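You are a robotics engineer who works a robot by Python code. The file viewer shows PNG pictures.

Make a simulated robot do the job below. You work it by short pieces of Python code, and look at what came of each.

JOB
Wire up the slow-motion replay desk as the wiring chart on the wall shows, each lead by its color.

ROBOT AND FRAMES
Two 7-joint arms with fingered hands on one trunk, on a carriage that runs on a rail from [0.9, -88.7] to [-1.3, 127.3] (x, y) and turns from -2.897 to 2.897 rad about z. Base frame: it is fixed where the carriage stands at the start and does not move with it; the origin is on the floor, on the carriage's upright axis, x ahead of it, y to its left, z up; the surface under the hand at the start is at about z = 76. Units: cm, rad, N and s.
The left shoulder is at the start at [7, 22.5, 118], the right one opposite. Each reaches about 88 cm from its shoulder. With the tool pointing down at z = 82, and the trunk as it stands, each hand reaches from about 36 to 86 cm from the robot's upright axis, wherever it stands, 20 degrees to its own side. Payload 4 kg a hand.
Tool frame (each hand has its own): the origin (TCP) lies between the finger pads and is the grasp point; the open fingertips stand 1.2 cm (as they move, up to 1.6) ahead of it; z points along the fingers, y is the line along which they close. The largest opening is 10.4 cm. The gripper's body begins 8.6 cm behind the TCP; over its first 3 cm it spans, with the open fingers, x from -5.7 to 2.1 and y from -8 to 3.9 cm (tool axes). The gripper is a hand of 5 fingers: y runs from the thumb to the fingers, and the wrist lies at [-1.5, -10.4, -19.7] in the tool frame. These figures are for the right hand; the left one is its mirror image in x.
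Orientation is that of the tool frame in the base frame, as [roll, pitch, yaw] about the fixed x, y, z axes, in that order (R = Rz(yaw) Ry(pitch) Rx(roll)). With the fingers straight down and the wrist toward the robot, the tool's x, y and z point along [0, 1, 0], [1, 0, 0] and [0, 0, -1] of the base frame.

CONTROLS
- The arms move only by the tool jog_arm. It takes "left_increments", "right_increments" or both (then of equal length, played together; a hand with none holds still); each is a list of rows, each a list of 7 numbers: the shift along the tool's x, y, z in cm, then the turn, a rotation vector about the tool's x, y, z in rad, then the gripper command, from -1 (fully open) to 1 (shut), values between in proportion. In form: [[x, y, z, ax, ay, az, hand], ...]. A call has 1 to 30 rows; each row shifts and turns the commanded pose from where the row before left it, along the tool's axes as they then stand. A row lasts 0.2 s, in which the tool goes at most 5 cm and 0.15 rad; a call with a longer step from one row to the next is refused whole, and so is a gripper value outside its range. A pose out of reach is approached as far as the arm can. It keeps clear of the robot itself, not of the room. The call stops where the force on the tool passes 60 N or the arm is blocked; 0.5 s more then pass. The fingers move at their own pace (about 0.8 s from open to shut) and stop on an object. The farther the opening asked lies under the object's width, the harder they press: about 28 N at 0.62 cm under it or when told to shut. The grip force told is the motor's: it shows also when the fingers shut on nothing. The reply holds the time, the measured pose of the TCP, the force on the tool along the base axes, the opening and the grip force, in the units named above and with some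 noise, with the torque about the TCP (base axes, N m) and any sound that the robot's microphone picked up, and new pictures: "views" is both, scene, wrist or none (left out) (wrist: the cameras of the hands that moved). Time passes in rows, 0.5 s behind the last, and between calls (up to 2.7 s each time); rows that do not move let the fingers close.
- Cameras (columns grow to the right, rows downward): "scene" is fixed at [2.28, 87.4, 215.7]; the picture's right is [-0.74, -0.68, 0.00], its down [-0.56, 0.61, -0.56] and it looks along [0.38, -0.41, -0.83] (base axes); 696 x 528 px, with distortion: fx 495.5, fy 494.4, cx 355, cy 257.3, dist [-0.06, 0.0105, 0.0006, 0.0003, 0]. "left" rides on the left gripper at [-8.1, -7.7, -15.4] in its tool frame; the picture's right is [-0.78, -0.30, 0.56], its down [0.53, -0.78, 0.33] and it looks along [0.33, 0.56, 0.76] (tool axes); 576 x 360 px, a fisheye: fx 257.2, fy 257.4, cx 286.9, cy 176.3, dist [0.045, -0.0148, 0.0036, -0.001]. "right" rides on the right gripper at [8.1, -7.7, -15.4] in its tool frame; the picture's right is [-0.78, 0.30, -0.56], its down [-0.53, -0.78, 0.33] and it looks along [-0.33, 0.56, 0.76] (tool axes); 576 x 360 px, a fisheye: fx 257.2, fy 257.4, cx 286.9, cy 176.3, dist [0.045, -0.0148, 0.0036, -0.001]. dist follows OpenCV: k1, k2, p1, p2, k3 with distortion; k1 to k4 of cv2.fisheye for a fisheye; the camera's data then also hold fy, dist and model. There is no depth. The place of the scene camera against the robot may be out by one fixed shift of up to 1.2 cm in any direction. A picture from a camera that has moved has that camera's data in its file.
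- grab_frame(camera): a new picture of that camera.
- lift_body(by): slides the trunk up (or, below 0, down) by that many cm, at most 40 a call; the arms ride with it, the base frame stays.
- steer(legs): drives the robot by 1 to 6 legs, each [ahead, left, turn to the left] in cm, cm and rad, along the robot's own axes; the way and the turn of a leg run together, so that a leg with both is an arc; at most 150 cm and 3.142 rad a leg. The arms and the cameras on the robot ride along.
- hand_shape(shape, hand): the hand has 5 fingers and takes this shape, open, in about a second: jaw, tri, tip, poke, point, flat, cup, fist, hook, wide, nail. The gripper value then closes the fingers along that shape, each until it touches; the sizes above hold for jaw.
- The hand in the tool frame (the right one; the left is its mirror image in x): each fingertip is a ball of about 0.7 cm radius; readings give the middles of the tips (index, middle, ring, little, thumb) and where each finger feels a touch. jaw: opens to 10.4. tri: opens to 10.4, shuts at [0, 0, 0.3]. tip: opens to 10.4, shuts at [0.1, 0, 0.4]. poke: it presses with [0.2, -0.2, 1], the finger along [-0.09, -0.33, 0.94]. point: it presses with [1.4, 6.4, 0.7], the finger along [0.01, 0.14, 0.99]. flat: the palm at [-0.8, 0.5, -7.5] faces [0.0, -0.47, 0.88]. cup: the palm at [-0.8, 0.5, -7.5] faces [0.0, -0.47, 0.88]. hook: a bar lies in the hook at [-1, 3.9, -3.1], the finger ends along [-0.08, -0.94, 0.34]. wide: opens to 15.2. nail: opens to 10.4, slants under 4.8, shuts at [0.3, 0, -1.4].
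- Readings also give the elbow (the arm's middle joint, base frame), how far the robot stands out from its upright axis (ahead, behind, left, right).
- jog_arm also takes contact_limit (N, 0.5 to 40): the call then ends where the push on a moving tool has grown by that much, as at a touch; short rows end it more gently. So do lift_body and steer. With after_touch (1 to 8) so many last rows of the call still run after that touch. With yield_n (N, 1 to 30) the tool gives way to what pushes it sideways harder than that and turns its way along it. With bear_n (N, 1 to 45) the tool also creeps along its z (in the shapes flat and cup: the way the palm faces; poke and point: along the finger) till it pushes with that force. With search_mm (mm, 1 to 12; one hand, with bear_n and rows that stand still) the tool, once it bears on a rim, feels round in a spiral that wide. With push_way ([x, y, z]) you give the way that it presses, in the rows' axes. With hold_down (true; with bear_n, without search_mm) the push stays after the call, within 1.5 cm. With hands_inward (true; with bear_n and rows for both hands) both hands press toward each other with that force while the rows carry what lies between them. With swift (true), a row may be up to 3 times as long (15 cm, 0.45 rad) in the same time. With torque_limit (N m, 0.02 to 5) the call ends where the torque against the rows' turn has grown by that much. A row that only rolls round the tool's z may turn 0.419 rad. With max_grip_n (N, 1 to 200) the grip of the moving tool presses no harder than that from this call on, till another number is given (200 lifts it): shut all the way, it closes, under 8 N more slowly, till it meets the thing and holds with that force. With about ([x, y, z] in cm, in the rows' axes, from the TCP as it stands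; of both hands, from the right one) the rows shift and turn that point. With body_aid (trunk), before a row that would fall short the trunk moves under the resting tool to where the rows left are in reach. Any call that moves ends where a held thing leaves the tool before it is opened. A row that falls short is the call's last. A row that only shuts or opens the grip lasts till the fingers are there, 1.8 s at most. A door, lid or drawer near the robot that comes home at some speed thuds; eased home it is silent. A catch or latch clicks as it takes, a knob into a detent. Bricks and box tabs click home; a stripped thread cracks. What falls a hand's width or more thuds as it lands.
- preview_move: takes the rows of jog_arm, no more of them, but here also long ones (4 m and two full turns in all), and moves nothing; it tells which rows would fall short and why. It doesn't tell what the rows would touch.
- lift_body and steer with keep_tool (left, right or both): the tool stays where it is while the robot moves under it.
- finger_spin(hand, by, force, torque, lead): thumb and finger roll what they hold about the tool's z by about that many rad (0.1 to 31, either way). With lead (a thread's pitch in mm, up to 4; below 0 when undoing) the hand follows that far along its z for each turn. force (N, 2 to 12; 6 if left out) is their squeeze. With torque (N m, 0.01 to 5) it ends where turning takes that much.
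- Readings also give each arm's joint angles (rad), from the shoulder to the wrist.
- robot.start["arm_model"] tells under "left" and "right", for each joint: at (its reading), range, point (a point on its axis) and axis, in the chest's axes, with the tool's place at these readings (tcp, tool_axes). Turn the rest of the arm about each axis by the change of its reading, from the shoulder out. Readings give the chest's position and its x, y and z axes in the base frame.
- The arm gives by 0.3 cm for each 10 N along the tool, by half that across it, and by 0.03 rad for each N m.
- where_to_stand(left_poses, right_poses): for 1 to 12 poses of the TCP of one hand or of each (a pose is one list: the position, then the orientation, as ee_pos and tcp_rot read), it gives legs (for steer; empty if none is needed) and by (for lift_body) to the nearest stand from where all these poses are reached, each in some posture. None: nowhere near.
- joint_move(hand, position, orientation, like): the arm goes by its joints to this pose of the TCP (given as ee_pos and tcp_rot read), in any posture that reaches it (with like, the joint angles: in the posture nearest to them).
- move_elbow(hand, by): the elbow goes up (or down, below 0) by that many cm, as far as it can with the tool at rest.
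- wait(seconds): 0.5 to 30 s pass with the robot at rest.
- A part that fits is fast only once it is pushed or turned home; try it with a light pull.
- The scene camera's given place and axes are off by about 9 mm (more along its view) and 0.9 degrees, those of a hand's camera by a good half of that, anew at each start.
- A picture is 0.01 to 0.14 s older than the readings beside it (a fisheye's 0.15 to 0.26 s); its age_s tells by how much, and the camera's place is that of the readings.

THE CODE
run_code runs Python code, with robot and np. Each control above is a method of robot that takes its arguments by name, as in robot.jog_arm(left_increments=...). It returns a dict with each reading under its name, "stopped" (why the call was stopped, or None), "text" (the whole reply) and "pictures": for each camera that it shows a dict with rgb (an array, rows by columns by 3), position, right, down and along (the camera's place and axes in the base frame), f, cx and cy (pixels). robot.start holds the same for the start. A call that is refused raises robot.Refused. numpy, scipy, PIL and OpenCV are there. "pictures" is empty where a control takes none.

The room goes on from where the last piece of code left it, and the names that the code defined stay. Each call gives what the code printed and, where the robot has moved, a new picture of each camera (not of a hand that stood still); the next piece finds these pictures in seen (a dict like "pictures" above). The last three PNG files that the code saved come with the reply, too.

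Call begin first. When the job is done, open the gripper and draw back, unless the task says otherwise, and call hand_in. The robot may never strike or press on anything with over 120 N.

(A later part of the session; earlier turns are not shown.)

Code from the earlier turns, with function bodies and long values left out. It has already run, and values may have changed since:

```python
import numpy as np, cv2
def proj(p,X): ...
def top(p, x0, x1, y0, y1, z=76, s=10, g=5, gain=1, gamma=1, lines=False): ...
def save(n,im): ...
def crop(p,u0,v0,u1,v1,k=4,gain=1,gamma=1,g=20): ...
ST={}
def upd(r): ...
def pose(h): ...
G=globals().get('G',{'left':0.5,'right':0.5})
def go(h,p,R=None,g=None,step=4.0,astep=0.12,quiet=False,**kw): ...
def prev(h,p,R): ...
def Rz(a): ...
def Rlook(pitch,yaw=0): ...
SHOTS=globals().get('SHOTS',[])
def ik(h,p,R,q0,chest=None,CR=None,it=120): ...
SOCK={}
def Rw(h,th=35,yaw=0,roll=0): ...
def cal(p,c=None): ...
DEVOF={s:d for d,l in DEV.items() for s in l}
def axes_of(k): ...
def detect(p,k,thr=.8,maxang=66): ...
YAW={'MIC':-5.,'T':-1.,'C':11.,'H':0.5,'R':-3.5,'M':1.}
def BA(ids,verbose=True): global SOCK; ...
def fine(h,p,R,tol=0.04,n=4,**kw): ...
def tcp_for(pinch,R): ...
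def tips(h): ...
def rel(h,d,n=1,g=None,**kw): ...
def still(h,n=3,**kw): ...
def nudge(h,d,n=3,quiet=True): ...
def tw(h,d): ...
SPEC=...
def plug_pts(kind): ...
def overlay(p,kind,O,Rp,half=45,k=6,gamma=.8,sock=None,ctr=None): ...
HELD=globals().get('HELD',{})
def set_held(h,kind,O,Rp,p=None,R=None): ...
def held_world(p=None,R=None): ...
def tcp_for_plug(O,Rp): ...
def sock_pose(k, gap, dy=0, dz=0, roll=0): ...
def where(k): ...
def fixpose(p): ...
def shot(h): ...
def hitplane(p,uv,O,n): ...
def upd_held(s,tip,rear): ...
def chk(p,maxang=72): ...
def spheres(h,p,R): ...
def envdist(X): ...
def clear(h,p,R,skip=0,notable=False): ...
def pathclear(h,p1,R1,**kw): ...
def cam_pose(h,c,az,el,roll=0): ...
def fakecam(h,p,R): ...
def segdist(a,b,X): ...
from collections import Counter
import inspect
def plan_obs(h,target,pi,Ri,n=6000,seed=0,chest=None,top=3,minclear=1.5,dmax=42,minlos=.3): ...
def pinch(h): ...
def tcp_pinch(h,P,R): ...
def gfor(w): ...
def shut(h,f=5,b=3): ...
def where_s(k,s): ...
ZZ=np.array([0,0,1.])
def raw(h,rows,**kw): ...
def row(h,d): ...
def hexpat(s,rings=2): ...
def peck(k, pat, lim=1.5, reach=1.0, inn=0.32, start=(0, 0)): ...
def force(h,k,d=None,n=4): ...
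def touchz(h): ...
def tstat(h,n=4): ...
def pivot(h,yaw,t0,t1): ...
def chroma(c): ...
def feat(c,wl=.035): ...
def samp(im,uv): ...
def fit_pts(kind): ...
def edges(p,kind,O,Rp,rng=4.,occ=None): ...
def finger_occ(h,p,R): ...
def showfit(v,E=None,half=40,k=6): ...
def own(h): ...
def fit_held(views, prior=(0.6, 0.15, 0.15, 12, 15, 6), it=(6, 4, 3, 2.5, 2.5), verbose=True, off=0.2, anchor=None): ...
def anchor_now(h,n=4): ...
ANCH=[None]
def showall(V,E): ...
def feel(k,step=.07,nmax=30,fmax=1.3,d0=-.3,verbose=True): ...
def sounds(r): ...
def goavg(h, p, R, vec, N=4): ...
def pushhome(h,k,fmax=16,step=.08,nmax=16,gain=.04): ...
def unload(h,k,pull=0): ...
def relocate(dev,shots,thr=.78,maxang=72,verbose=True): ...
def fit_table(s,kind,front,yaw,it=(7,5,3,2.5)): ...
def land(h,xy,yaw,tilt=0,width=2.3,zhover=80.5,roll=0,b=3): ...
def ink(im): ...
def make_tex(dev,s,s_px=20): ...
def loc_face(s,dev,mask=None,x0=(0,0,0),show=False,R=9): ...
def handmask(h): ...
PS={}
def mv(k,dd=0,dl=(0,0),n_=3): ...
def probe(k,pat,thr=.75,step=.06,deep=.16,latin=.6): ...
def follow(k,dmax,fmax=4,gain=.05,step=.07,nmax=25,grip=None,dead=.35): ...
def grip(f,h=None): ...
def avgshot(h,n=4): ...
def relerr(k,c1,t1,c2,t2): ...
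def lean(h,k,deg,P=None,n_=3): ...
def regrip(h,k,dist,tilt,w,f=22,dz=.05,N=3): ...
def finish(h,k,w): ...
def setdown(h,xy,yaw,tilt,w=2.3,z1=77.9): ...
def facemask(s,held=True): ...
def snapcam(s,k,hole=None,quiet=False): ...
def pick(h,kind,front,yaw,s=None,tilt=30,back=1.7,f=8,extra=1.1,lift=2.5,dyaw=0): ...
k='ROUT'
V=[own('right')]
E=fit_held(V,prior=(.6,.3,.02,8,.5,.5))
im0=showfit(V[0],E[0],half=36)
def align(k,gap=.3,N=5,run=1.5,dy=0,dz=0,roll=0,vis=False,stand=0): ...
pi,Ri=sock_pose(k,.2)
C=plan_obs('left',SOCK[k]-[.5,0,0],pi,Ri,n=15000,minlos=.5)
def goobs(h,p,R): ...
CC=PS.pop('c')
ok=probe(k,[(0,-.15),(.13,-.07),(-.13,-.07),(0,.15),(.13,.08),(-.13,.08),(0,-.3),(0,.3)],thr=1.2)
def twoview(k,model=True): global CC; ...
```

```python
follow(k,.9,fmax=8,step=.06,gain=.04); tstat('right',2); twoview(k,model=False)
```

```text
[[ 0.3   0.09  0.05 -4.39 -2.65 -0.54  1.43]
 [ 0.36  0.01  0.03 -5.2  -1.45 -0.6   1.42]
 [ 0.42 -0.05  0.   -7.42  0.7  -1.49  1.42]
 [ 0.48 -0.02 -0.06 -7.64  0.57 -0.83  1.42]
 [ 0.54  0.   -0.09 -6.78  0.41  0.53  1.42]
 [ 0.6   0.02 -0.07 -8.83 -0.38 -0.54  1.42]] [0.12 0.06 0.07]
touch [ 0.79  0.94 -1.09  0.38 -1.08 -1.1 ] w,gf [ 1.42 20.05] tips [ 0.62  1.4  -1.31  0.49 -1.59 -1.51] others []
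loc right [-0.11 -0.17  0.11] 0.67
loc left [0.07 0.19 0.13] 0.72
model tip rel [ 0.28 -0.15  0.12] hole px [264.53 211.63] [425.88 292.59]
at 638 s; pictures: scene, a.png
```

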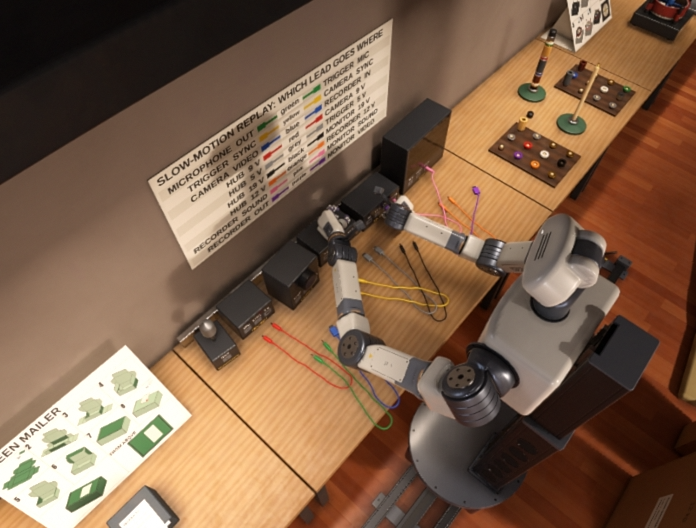

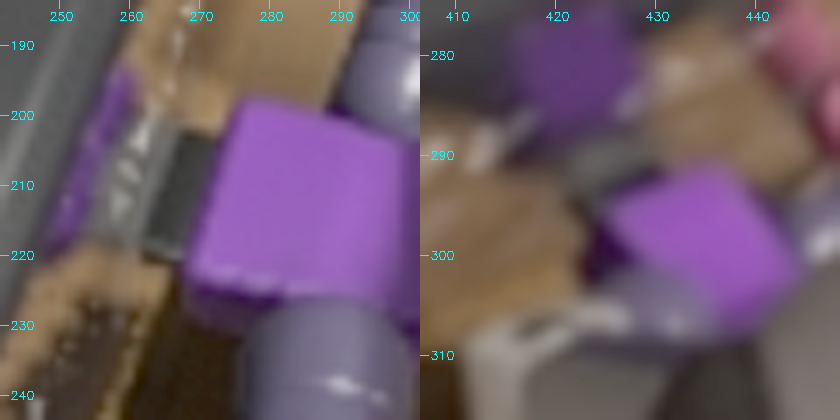

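```python
follow(k,1.9,fmax=20,step=.09,gain=.035,dead=.6); twoview(k,model=False)
```

```text
at 1.41 ['heard: snap']
[[  0.69   0.02  -0.07  -8.02   0.04   0.54   1.37]
 [  0.78   0.02  -0.07  -7.16   0.2    1.19   1.37]
 [  0.87   0.02  -0.03  -6.26  -1.11   0.3    1.37]
 [  0.96  -0.02  -0.03  -9.32  -0.57   0.64   1.38]
 [  1.05  -0.02  -0.    -9.24  -1.3    0.58   1.38]
 [  1.14  -0.07  -0.    -9.41  -0.94   0.72   1.41]
 [  1.23  -0.1    0.02 -11.85  -0.3    0.9    1.41]
 [  1.32  -0.1    0.05 -12.29  -0.27   0.89   1.41]
 [  1.41  -0.1    0.08  -9.91   0.13   0.36   1.35]] [ 0.98 -0.08  0.04]
loc right [-0.08 -0.01 -0.08] 0.49
loc left [0.1  0.15 0.07] 0.74
model tip rel [ 1.03 -0.12  0.08] hole px [274.79 214.14] [425.65 292.61]
at 646 s; pictures: scene, right, a.png
```

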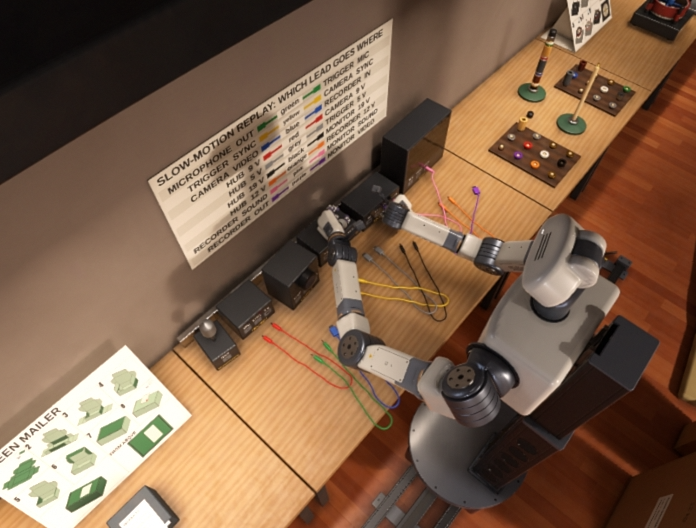

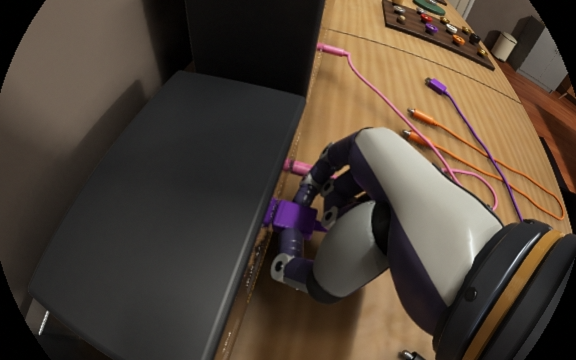

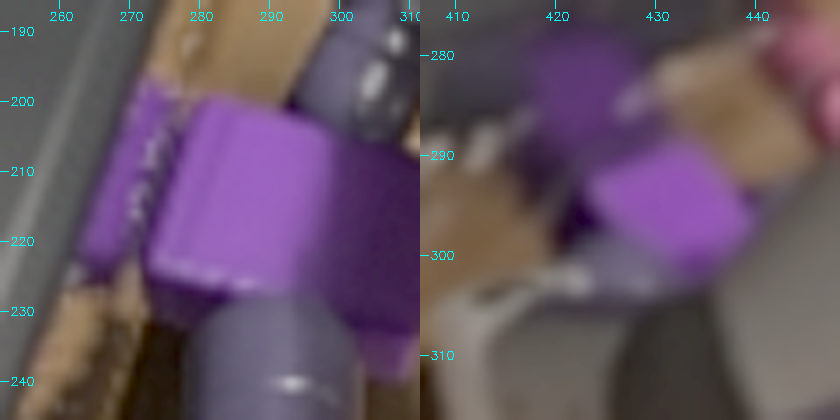

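```python
finish('right',k,2.6); HELD['on']=False
pl,Rl=pose('left'); go('left',pl+[-16,4,5],quiet=True); go('left',[50,40,96],Rlook(25,-15),quiet=True)
def look2(h,P,R):
    go(h,tcp_pinch(h,P,R),R,quiet=True);upd(robot.wait(seconds=.5));return shot(h)
S=[look2('right',P,R) for P,R in (([56,-6,85],Rw('right',35,30)),([55,-12,86],Rw('right',35,50)))]
relocate('R',S)
r=upd(robot.steer(legs=[[0,-18,0]]));print(r['chest position'])
s=look2('right',[46,-36,88],Rw('right',20,45))
save('a.png',top(cal(s),36,72,-42,-2,z=76.5,s=24,g=2))
```

```text
bottom [-10.69   1.23  -0.13]
force [-0.54  0.79 -0.75]
force [ 2.22  0.16 -0.82]
force [ 0.29  0.54 -0.5 ]
R 4 obs, moved [0.06 0.02 0.15] rms 0.48
{'RIN': array([69.42,  5.44, 79.93]), 'R12': array([69.39,  1.04, 79.94]), 'ROUT': array([69.34, -3.38, 79.98]), 'RSND': array([69.32, -7.8 , 79.98])} yaw -0.4
[-0.01, 7.87, 119.17]
at 669 s; pictures: scene, right, left, a.png
```

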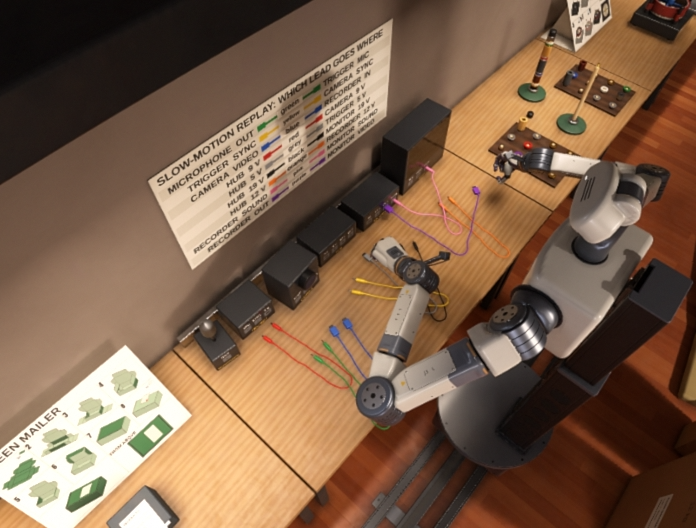

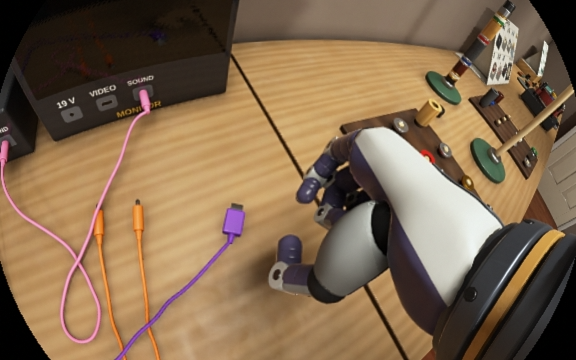

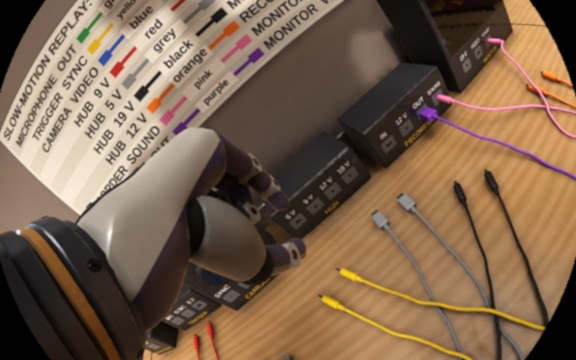

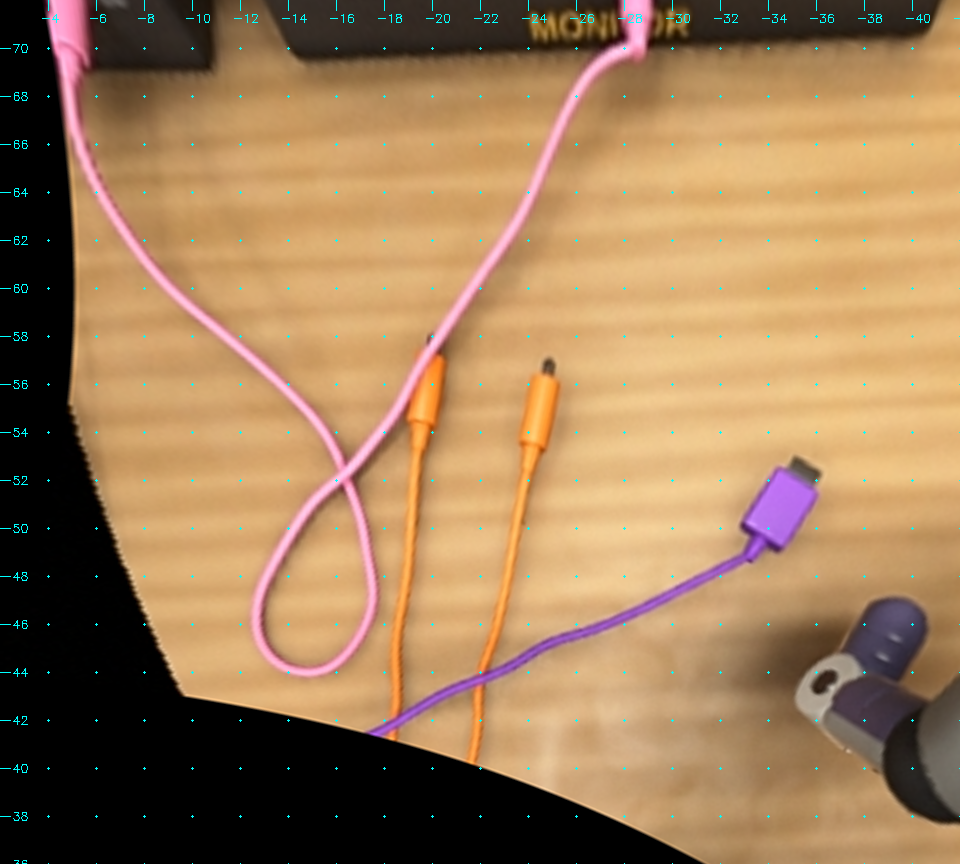

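```python
R=Rw('right',30,0);go('right',tcp_pinch('right',[50,-30,88],R),R,quiet=True)
def drive(y,keep=None):
    d=y-ST['chest position'][1];kw={'keep_tool':keep} if keep else {}
    r=upd(robot.steer(legs=[[0,float(d),0]],**kw));print('chest',r['chest position'],r['stopped'])
drive(40)
s0=look2('right',[47,6,88],Rw('right',25,25))
s=look2('right',[49,6,82],Rw('right',30,-10))
save('a.png',top(cal(s0),40,72,-8,32,z=76.5,s=24,g=2))
```

```text
chest [-0.37, 40.45, 119.21] None
right p=[47.37  5.78 86.39] F=[ 1.  -0.9  0.1] w=2.70 gf=0.0 err 0.32 cm 0.002 rad
at 677 s; pictures: scene, right, left, a.png
```

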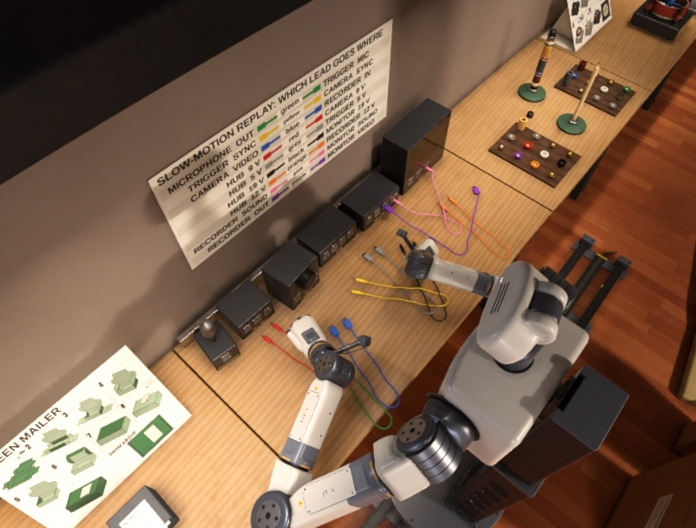

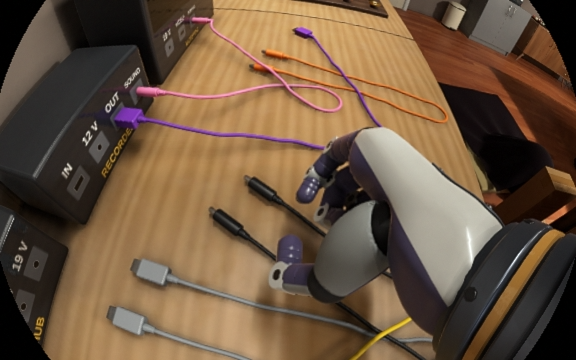

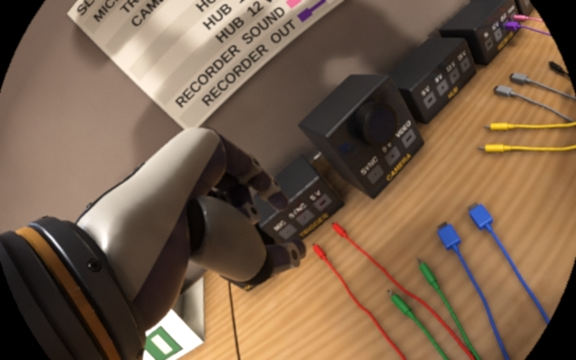

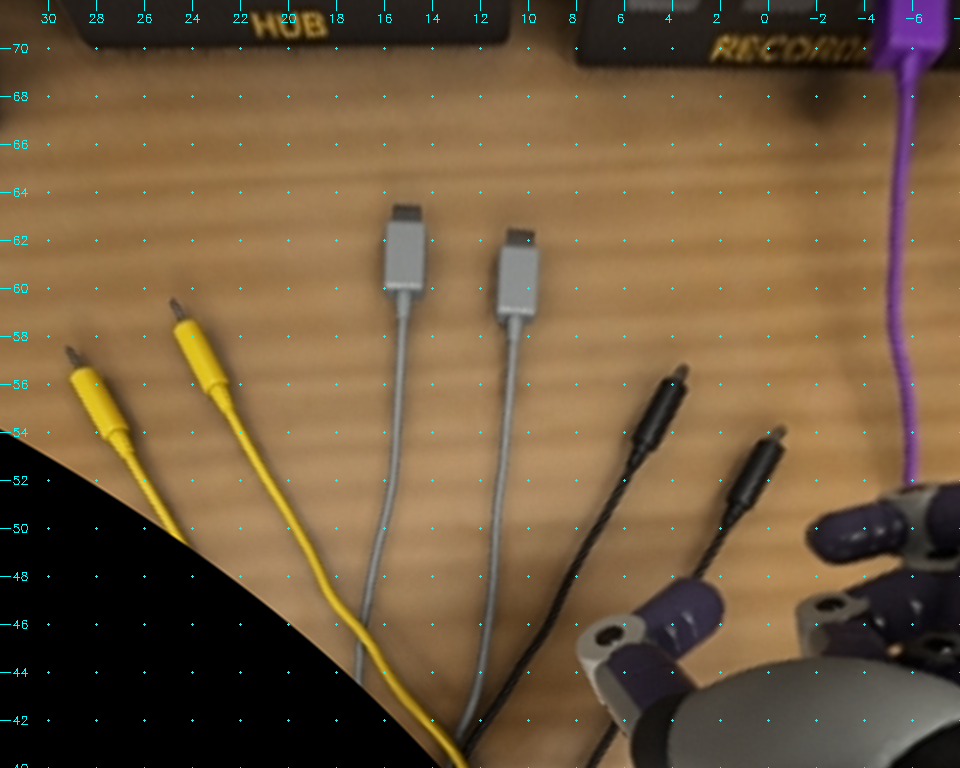

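```python
def drawpts(c,L,u0,v0,u1,v1,k=4):
    im=crop(c,u0,v0,u1,v1,k=k,gamma=.55)
    for X in L: cv2.polylines(im,[(((proj(c,X)-[u0,v0]+.5)*k-.5)*16).astype(np.int32)],False,(0,255,0),1,cv2.LINE_AA,4)
    return im
n,l=axes_of('C9');t=np.linspace(0,2*np.pi,40)
def lens(pr,r,zc): return [SOCK['C9']+[0,0,zc]-n*q+r*(np.outer(np.cos(t),l)+np.outer(np.sin(t),ZZ)) for q in(0,pr)]
L=lens(2.0,2.9,7.2);ims=[]
for i in(2,9,12,22):
    c=cal(SHOTS[i]);u,v=proj(c,SOCK['C9']+[-1,0,6]).astype(int);u0=int(np.clip(u-50,0,476));v0=int(np.clip(v-50,0,260));ims.append(drawpts(c,L,u0,v0,u0+100,v0+100,3))
save('a.png',np.hstack(ims))
save('b.png',np.hstack([top(cal(SHOTS[i]),62,74,64,79,z=76,s=30,g=2,gamma=.6) for i in(10,11)]))
```

```text
at 677 s; pictures: a.png, b.png
```

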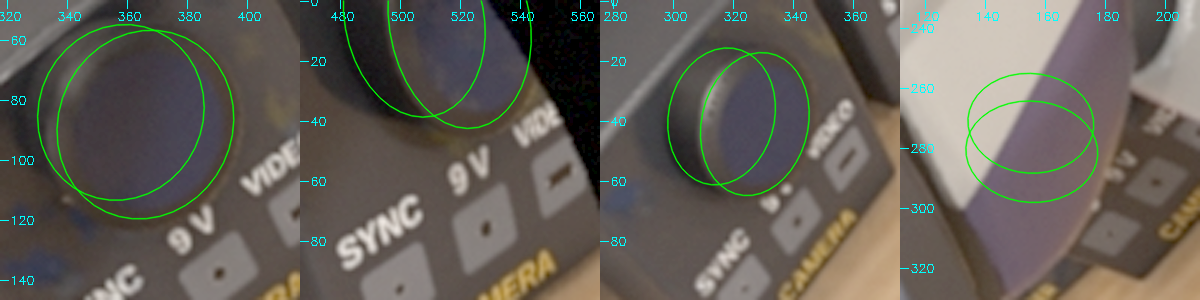

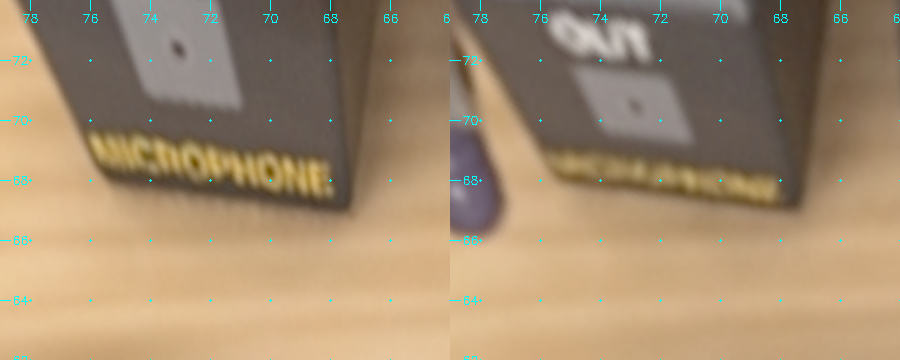

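```python
src=open('lib6.py').read().replace("[0,0,7.3]","[0,0,7.1]").replace("-3.3,-a-3.0]","-3.1,-a-2.2]").replace("[8.5,-8.4,-16.3,2.4]","[8.5,-8.4,-16.3,2.1]")
i0=src.index('def plan_obs');exec(src[:i0]);open('lib6.py','w').write(src[:i0])
for k,h in(('CVID','left'),('CVID','right'),('C9','right'),('C9','left'),('CSYNC','right')):
    n,l=axes_of(k);print(k,h,[(t,d,clear(h,tcp_pinch(h,SOCK[k]-n*d+[0,0,.2],Rw(h,t,YAW['C'])),Rw(h,t,YAW['C']),skip=2,notable=True)) for t,d in((30,2.6),(30,2.0),(42,2.0))])
go('right',[48,-2,100],Rlook(15,10),quiet=True)
drive(8)
r=upd(robot.hand_shape(shape='nail',hand='left'));G['left']=gfor(3.1)
R=Rw('left',30,-30);p=tcp_pinch('left',[45,42,90],R);print(prev('left',p,R).split('\n')[0]);go('left',p,R)
s=look2('left',[45,39,82.5],Rw('left',30,-22));print(ST['left_joint angles'],ST['left_elbow'])
save('a.png',top(cal(s),42,62,26,56,z=76.5,s=26,g=2))
```

```text
CVID left [(30, 2.6, (0.84, 'lens', 7)), (30, 2.0, (0.28, 'lens', 7)), (42, 2.0, (1.02, 'lens', 7))]
CVID right [(30, 2.6, (0.65, 'lens', 4)), (30, 2.0, (0.05, 'lens', 4)), (42, 2.0, (0.92, 'lens', 3))]
C9 right [(30, 2.6, (1.16, 'lens', 4)), (30, 2.0, (0.68, 'lens', 4)), (42, 2.0, (1.2, 'C', 2))]
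C9 left [(30, 2.6, (1.16, 'lens', 4)), (30, 2.0, (0.68, 'lens', 4)), (42, 2.0, (1.2, 'C', 2))]
CSYNC right [(30, 2.6, (0.84, 'lens', 7)), (30, 2.0, (0.28, 'lens', 7)), (42, 2.0, (1.02, 'lens', 7))]
chest [-0.1, 8.0, 119.51] None
every row is in reach
left p=[45.35 41.93 88.64] F=[-0.1 -0.8  0.1] w=3.08 gf=0.1 err 0.15 cm 0.004 rad
[0.155, 0.993, -0.764, 2.227, -0.024, -1.529, 2.344] [11.51, 58.11, 100.28]
at 688 s; pictures: scene, right, left, a.png
```

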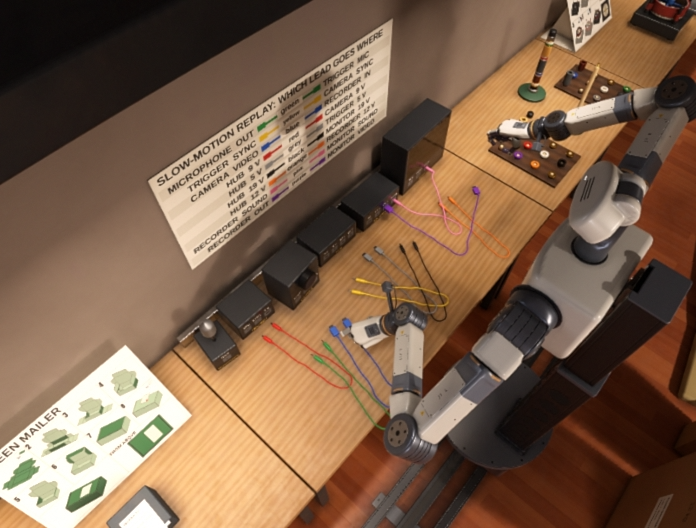

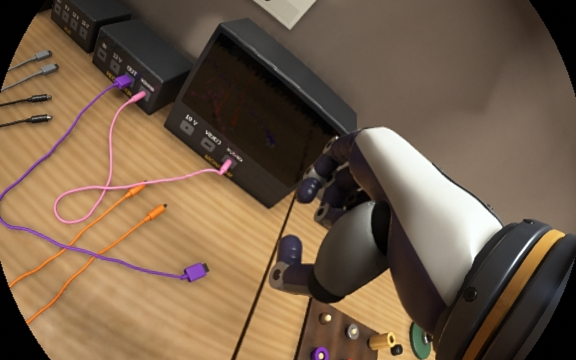

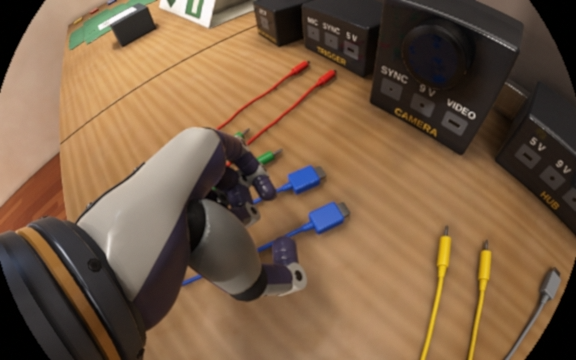

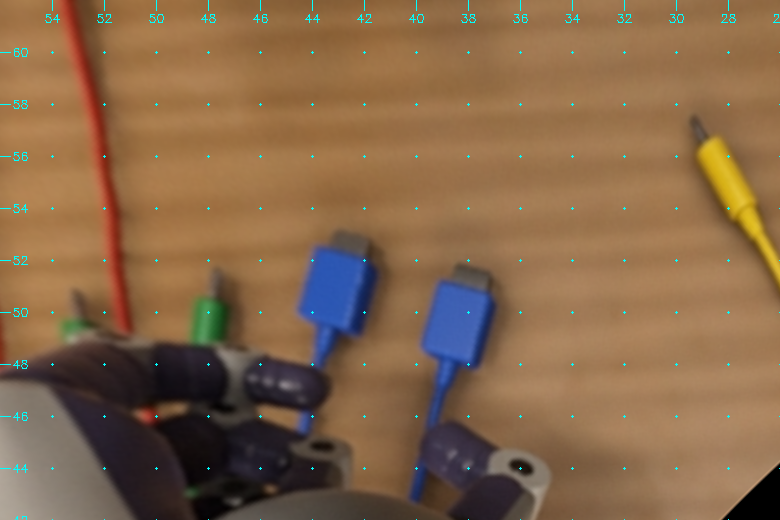

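```python
def carry(h,kind,front,yaw,dest,dyaw,s=None,tilt=0,back=1.5,z=83,extra=1.0,via=None,f=8,maxh=77.9,skew=0,side=0):
    s=s or shot(h);O,yw,E=fit_table(s,kind,front,yaw);P=O-Rz(yw)@[back,-side,0]
    land(h,P[:2],yw+skew,tilt=tilt,width=SPEC[kind]['bw']+extra);zt=tips(h)[[0,4],2].mean()
    if zt>maxh: print('too high');return False
    shut(h,f=f,b=2.5);r=rel(h,[0,0,2],n=4,quiet=True);r=still(h,n=2)
    if ST[h+'_gripper_width']<.1 or not ST.get(h+'_touch'): print('not held');return False
    p,R=pose(h);r=go(h,p+[0,0,z-79],R,step=1.5,quiet=True)
    R=Rw(h,tilt,dyaw)
    for w in(via or []): r=go(h,tcp_pinch(h,w,R),R,step=1.5,astep=.07,quiet=True)
    r=go(h,tcp_pinch(h,[*dest,z],R),R,step=1.5,astep=.07,quiet=True)
    if ST[h+'_gripper_width']<.1: print('lost');return False
    setdown(h,dest,dyaw,tilt,w=SPEC[kind]['bw']+1.,z1=zt+.9);return True
carry('left','hdmi',[51.05,37.95],-13,[58.5,36.5],5,s=s,tilt=25)
s=look2('left',[53,37,82.5],Rw('left',30,-10))
save('a.png',top(cal(s),46,66,26,52,z=76.5,s=26,g=2))
```

```text
on table: front [50.79 38.02] yaw -15.7 n 81
left p=[49.62 38.42 76.31] F=[-0.16  0.31  2.29] w=3.02 gf=0.0 | left_touch: [[0.16, 3.71, -1.16], -, -, -, -]
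tips [49.8  40.59 77.58 48.6  36.3  77.75]
left p=[49.77 38.39 76.26] F=[-0.25 -0.17  2.5 ] w=1.48 gf=8.0 | left_touch: [[0.15, 0.84, -0.79], -, -, -, [0.14, -1.23, -0.79]]
tips [49.94 39.82 77.55 48.95 36.89 77.76]
left p=[49.83 38.35 78.12] F=[-0.03  0.36 -0.35] w=1.47 gf=3.8 | left_touch: [[-0.01, 0.96, -0.78], -, -, -, [0.06, -1.19, -0.82]]
at 710 s; pictures: scene, left, a.png
```

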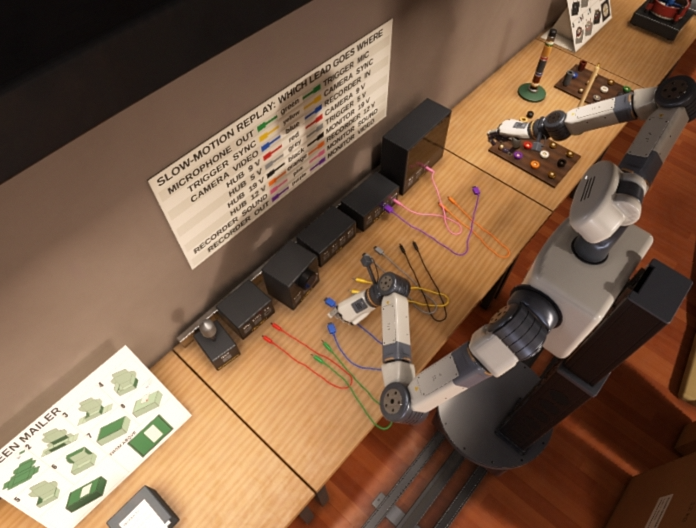

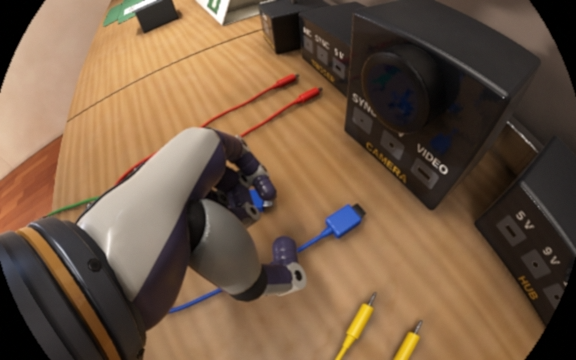

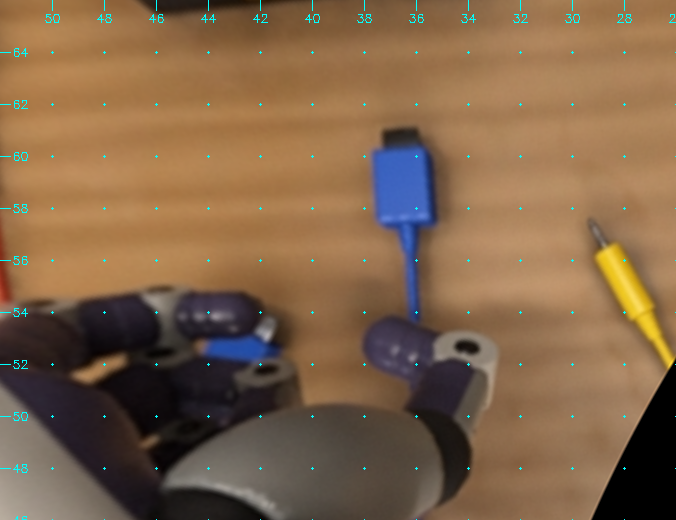

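```python
go('right',[50,-8,96],Rlook(20,15),quiet=True); print(ST['right_elbow'])
drive(-2,'both')
src=inspect.getsource(plan_obs) if False else None
def plan_obs(h,target,pi,Ri,n=15000,seed=0,chest=None,top=2,minclear=1.5,dmax=40,minlos=.5,wel=.4):
    o='right' if h=='left' else 'left';sg=1 if h=='left' else -1
    chest=np.array(ST['chest position'] if chest is None else chest,float);sh=chest+[7,sg*22.5,0]
    Xi,ri=spheres(o,pi,Ri);rng=np.random.default_rng(seed);out=[];cn=Counter()
    for _ in range(n):
        phi=rng.uniform(50,85);el=rng.uniform(10,34);d=rng.uniform(20,dmax)
        c=target+d*np.array([-np.cos(np.radians(phi))*np.cos(np.radians(el)),sg*np.sin(np.radians(phi))*np.cos(np.radians(el)),np.sin(np.radians(el))])
        los=(segdist(target,c,Xi[2:])-ri[2:]).min()
        if los<minlos: cn['los']+=1;continue
        az=sg*(-phi+rng.uniform(0,52));e2=rng.uniform(-35,15);ro=sg*rng.uniform(-20,70)
        p,R=cam_pose(h,c,az,e2,ro)
        X,r=spheres(h,p,R)
        if np.linalg.norm(X[17]-sh)>62.5: cn['reach']+=1;continue
        u,v=proj(fakecam(h,p,R),target)
        if not(35<v<325) or np.hypot(u-287,v-178)>235 or (sg*(u-287)<50 and v>90): cn['img']+=1;continue
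        cl=clear(h,p,R)
        if cl[0]<minclear: cn['env'+cl[1]]+=1;continue
        if (np.linalg.norm(X[:,None]-Xi[None],axis=2)-r[:,None]-ri[None]).min()<3: cn['self']+=1;continue
        D=envdist(target+(c-target)*np.linspace(.2,1,15)[:,None])
        if min(x.min() for x in D.values())<.5: cn['losenv']+=1;continue
        out.append((d-2*min(los,1.2)+wel*el,phi,el,d,los,az,e2,ro,p,R,(u,v)))
    out.sort(key=lambda a:a[0]);res=[]
    for a in out[:40]:
        q,e,ea,m,pts=ik(h,a[8],a[9],ST[h+'_joint angles'],chest=chest,it=60)
        if e<.2 and m>.12:
            print('phi %.0f el %.0f d %.0f los %.1f az %.0f e %.0f roll %.0f'%a[1:8],a[8],'elbow',pts[3]);res.append((a[8],a[9]))
            if len(res)>=top:break
        else: cn['ik']+=1
    if not res: print(cn,len(out))
    return res
s=shot('left');v=pick('left','hdmi',[60.15,36.6],3,s=s,back=2.15)
k='CVID';grip(20);tstat('left',2);pi,Ri=sock_pose(k,.2);print(clear('left',pi,Ri),clear('left',*sock_pose(k,-.9),skip=2))
C=plan_obs('right',SOCK[k]-[.5,0,0],pi,Ri)
```

```text
[28.91, -37.43, 131.62]
chest [-0.14, 1.32, 119.5] None
on table: front [59.98 36.47] yaw 3.8 n 69
left p=[58.35 36.48 75.47] F=[0.01 0.21 2.33] w=3.14 gf=0.0 | left_touch: [-, -, -, -, [0.21, -2.64, -0.69]]
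tips [57.73 38.75 76.84 57.87 34.08 76.86]
left p=[58.36 36.45 75.47] F=[-0.08 -0.48  2.69] w=1.56 gf=8.2 | left_touch: [[-0.01, 0.95, -0.95], -, -, -, [-0.17, -1.2, -1.23]]
tips [57.89 37.96 76.7  58.   34.71 76.93]
on table: front [60.15 36.56] yaw 2.4 n 88
touch [-0.18  0.98 -1.21 -0.19 -1.09 -1.42] w,gf [1.56 3.6 ] tips [-0.3   1.54 -1.24 -0.33 -1.71 -1.5 ] others []
O [-1.96 -0.01 -0.04] axis [-0.86 -0.02  0.5 ]
grip 9.2 1.46
touch [-0.1   1.01 -0.97 -0.16 -1.06 -1.15] w,gf [1.45 8.95] tips [-0.36  1.51 -1.28 -0.33 -1.71 -1.5 ] others []
(1.55, 'lens', 7) (0.47, 'lens', 7)
Counter({'los': 10251, 'reach': 4570, 'img': 46, 'ik': 40, 'envR': 37, 'envH': 6}) 90
at 726 s; pictures: scene, right, left, a.png
```

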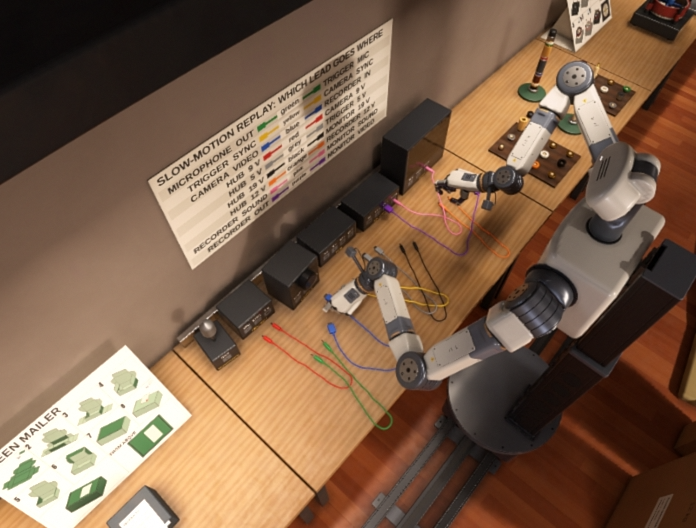

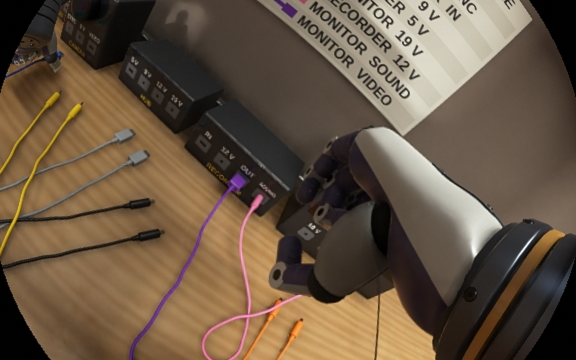

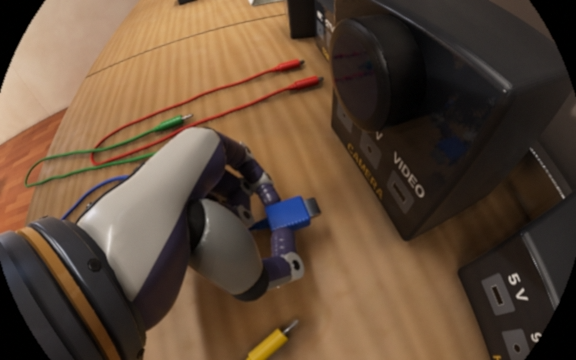

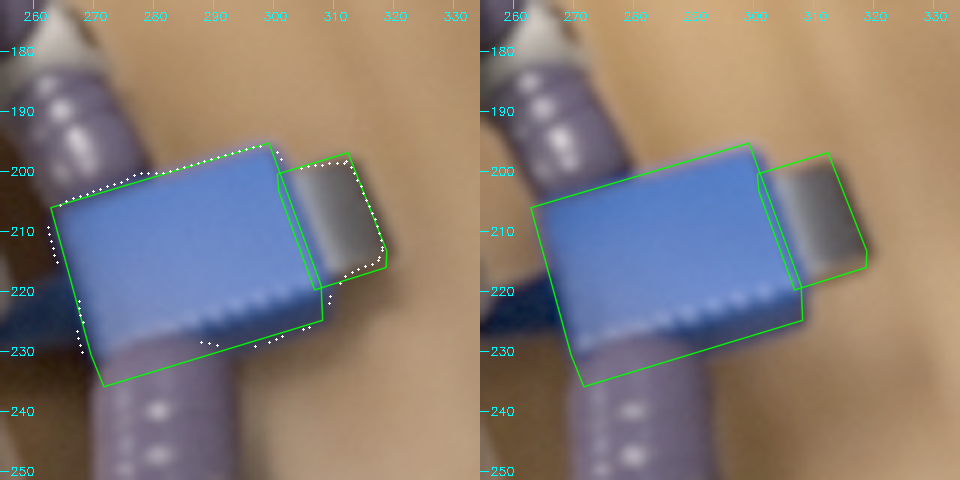

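```python
r=upd(robot.move_elbow(hand='right',by=-28));print(r['right_elbow'])
drive(14,'left');print(ST['left_joint angles'],ST['right_ee_pos'])
C=plan_obs('right',SOCK[k]-[.5,0,0],pi,Ri)
def prefit(k,stand=2.2,show=True):
    h=HELD['h'];go(h,*sock_pose(k,stand),step=1.2,astep=.06,quiet=True);upd(robot.wait(seconds=.5))
    ANCH[0]=HELD['O']-HELD['R'][:,0]*((HELD['O']-pinch(h))@HELD['R'][:,0])
    V=[own(h)];E=fit_held(V,prior=(.6,.3,.02,8,.5,.5));return np.hstack([showfit(V[0],E[0],half=36),overlay(cal(V[0][0]),None,held_world(V[0][1],V[0][2])[0],None,half=36,gamma=.6)])
save('b.png',prefit(k))
align(k,gap=.3,vis=True,stand=.5)
if C: goobs('right',*C[0]); twoview(k)
```

```text
[33.7, -39.65, 130.22]
chest [-0.1, 13.65, 119.6] None
[0.529, 0.354, -0.845, 1.564, -0.195, -1.829, 2.44] [49.82, 4.28, 95.82]
Counter({'los': 10251, 'reach': 4340, 'img': 118, 'envR': 67, 'ik': 40, 'envH': 39, 'self': 1, 'envM': 1}) 183
fit d [ 0.1   0.07  0.   -0.05 -0.07 -0.05] n [(30, 28)] rms 0.70 O [-2.05  0.05  0.01] tilt 30.2 yaw -1.4 anch [2.26 0.07 0.  ] off []
vis [0.38 0.56 0.51 0.5  0.56] shift None sd None
align err [-0.39 -0.19 -0.03] sd [0.02 0.06 0.08]
at 736 s; pictures: scene, right, left, b.png
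```

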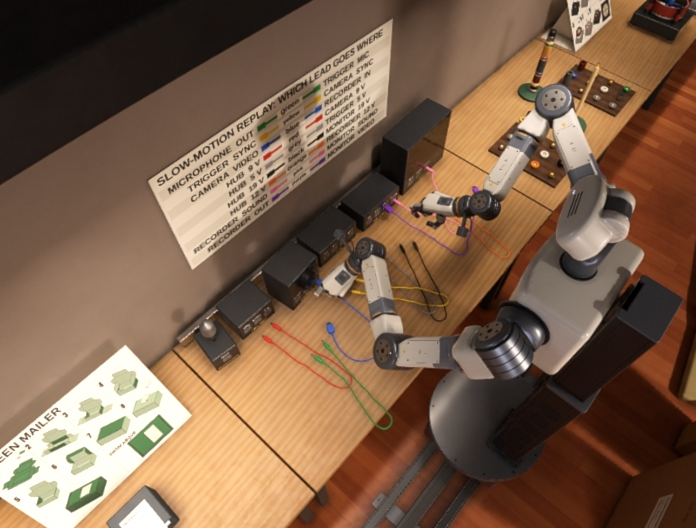

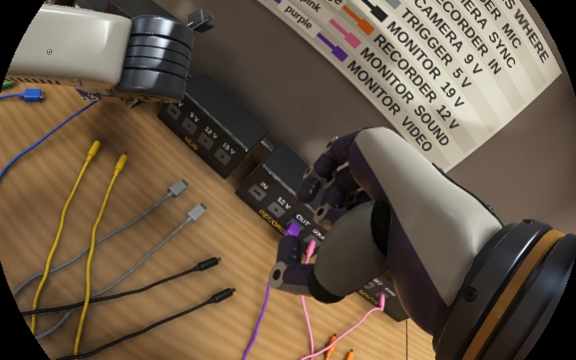

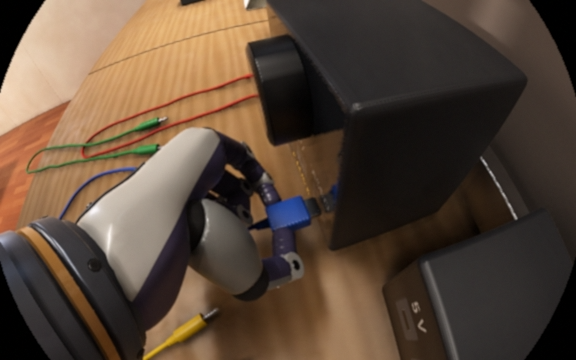

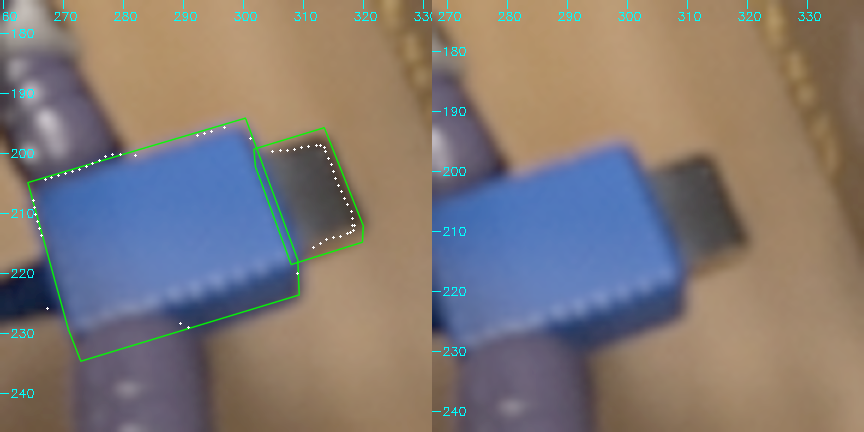

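```python
def probe(k,pat,thr=1.2,step=.06,deep=.13,latin=.8,first=.2):
    rec=[]
    for o in pat:
        o=np.array(o,float)
        if np.abs(o-PS['lat']).max()>1e-6: mv(k,0,o-PS['lat'],2)
        F0=PS.get('F0',np.zeros(3))
        while True:
            F=mv(k,step)-F0
            if thr*.65<-F[0]<thr*1.3: F=(F+mv(k,0)-F0)/2
            if -F[0]>thr or np.hypot(*F[1:])>1.5 or PS['d']>(PS['face'] if PS['face'] is not None else .1)+.45: break
        dc=PS['d']+F[0]/18;rec.append(dc);print(o,'touch at %.2f'%dc,F,ST[HELD['h']+'_gripper_width'])
        if (dc>first if PS['face'] is None else dc>PS['face']+deep) or np.hypot(*F[1:])>latin: return True
        if PS['face'] is None: PS['face']=dc
        else: PS['face']=min(dc,PS['face'])*.6+max(dc,PS['face'])*.4 if dc>PS['face']-.1 else dc
        if len(rec)>1 and max(rec)>dc+deep+.02 and rec.index(max(rec))<len(rec)-1:
            print('an earlier spot was deeper');mv(k,PS['face']-.14-PS['d'],n_=2);return probe(k,[pat[rec.index(max(rec))]]+list(pat[len(rec):]),thr,step,deep,latin,first)
        mv(k,PS['face']-.14-PS['d'],n_=2)
    return False
PAT=[(0,0),(0,.16),(0,-.16),(.14,.08),(-.14,.08),(.14,-.08),(-.14,-.08),(0,.32),(0,-.32),(.14,.24),(-.14,.24),(.14,-.24),(-.14,-.24),(.28,0),(-.28,0)]
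PS['F0']=mv(k,0,n_=6)*[0,1,1];print(PS['F0'])
ok=probe(k,PAT[:7],thr=1.8);print(ok)
a=avgshot('left');save('a.png',crop(a,270,170,350,250,k=6,gamma=.6,g=10))
```

```text
[-0.   -0.05 -0.26]
[0. 0.] touch at -0.06 [-3.21  2.31 -0.18] 1.34
True
at 748 s; pictures: scene, a.png
```

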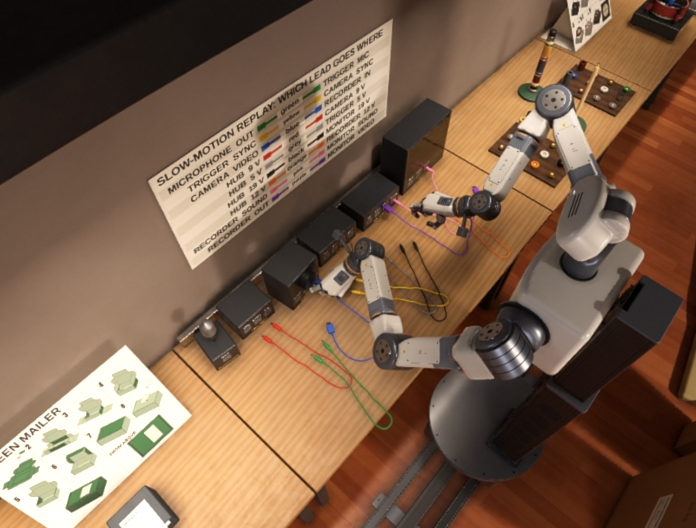

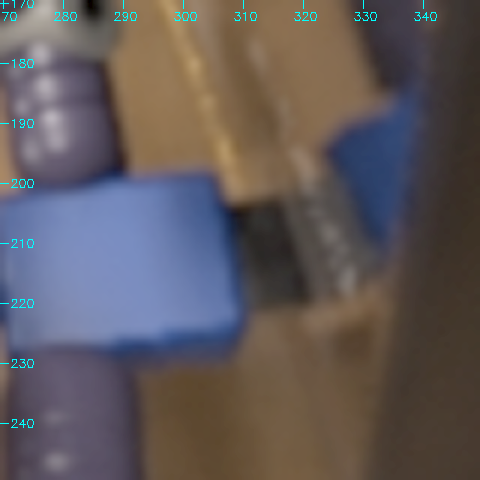

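```python
tstat('left',2);grip(11);print(mv(k,0))
follow(k,.45,fmax=5,step=.04,gain=.05,nmax=10);tstat('left',2)
a=avgshot('left');save('a.png',crop(a,260,170,350,250,k=6,gamma=.6,g=10))
```

```text
touch [-1.02  0.92 -0.88 -0.4  -1.1  -0.95] w,gf [ 1.28 20.1 ] tips [-1.15  1.33 -1.31  0.   -1.5  -1.41] others []
grip 5.6 1.37
[-0.93  0.08 -0.23]
[[ 0.16  0.    0.   -1.35  0.37  0.    1.37]
 [ 0.2   0.02  0.   -1.04  0.2  -0.02  1.37]
 [ 0.24  0.02  0.   -3.04  0.54  0.08  1.35]
 [ 0.28  0.05  0.   -2.34  0.26  0.07  1.34]
 [ 0.32  0.05  0.   -4.02  0.27  0.68  1.34]
 [ 0.36  0.05  0.03 -4.42  0.62  0.4   1.34]
 [ 0.4   0.08  0.05 -5.12 -0.18  0.27  1.34]] [0.4  0.21 0.11]
touch [-0.3   0.99 -1.25 -0.11 -1.08 -1.38] w,gf [ 1.34 10.95] tips [-0.39  1.35 -1.24 -0.14 -1.69 -1.49] others []
at 758 s; pictures: scene, a.png
```

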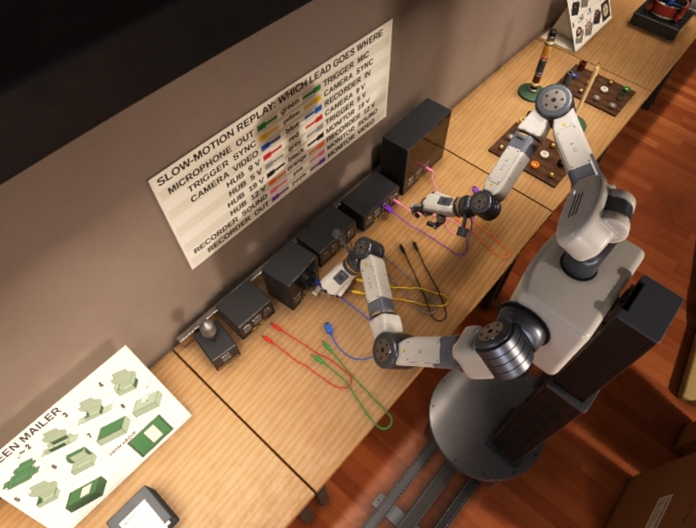

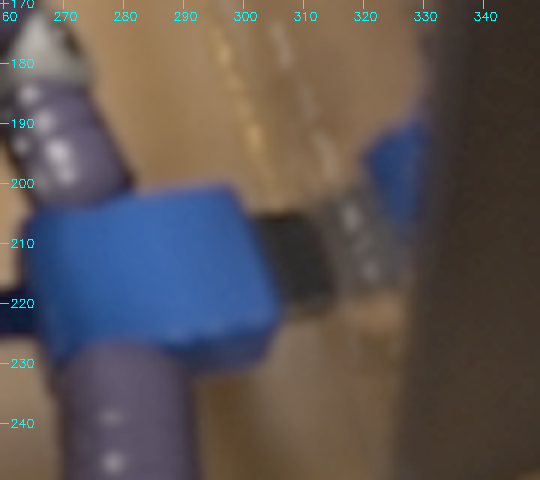

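```python
print(mv(k,-.2))
QN={'right':[0.6,0.3,-0.8,1.5,0.2,-1.0,0.8],'left':[0.6,0.3,-0.8,1.5,0.2,-1.0,0.8]}
_ik=ik
def ik(h,p,R,q0,chest=None,CR=None,it=120):
    a=_ik(h,p,R,q0,chest,CR,it)
    if a[1]<.2 and a[3]>.12: return a
    return _ik(h,p,R,QN[h],chest,CR,it)
pi,Ri=pose('left');C=plan_obs('right',SOCK[k]-[.5,0,0],pi,Ri,n=25000,minlos=.3)
print(ST['right_joint angles'],ST['chest position'])
for p,R in C: print(prev('right',p,R).split('\n')[0])
```

```text
[-1.42 -0.32 -0.15]
phi 74 el 33 d 27 los 0.3 az 31 e -15 roll -63 [76.45 19.84 87.99] elbow [ 36.58 -10.24 103.14]
phi 75 el 23 d 31 los 0.4 az 53 e 10 roll -64 [72.34 20.52 93.84] elbow [ 37.49 -14.98 106.25]
[-1.15, 2.531, 0.761, 2.334, 0.258, -1.086, 2.049] [-0.16, 13.83, 119.56]
right hand would fall short: row 1, 2, 3, 4 (row 1: joint 1, 2 at its end (1 is at the shoulder); short by 5.9 cm and 0.157 rad; another posture of the arm reaches the last pose; with body_aid the robot looks for a place from which the rows are in reach)
right hand would fall short: row 1, 2, 3, 4, 5 (row 1: joint 1, 2 at its end (1 is at the shoulder); short by 2.9 cm and 0.14 rad; another posture of the arm reaches the last pose; with body_aid the robot looks for a place from which the rows are in reach)
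at 759 s; pictures: scene
```

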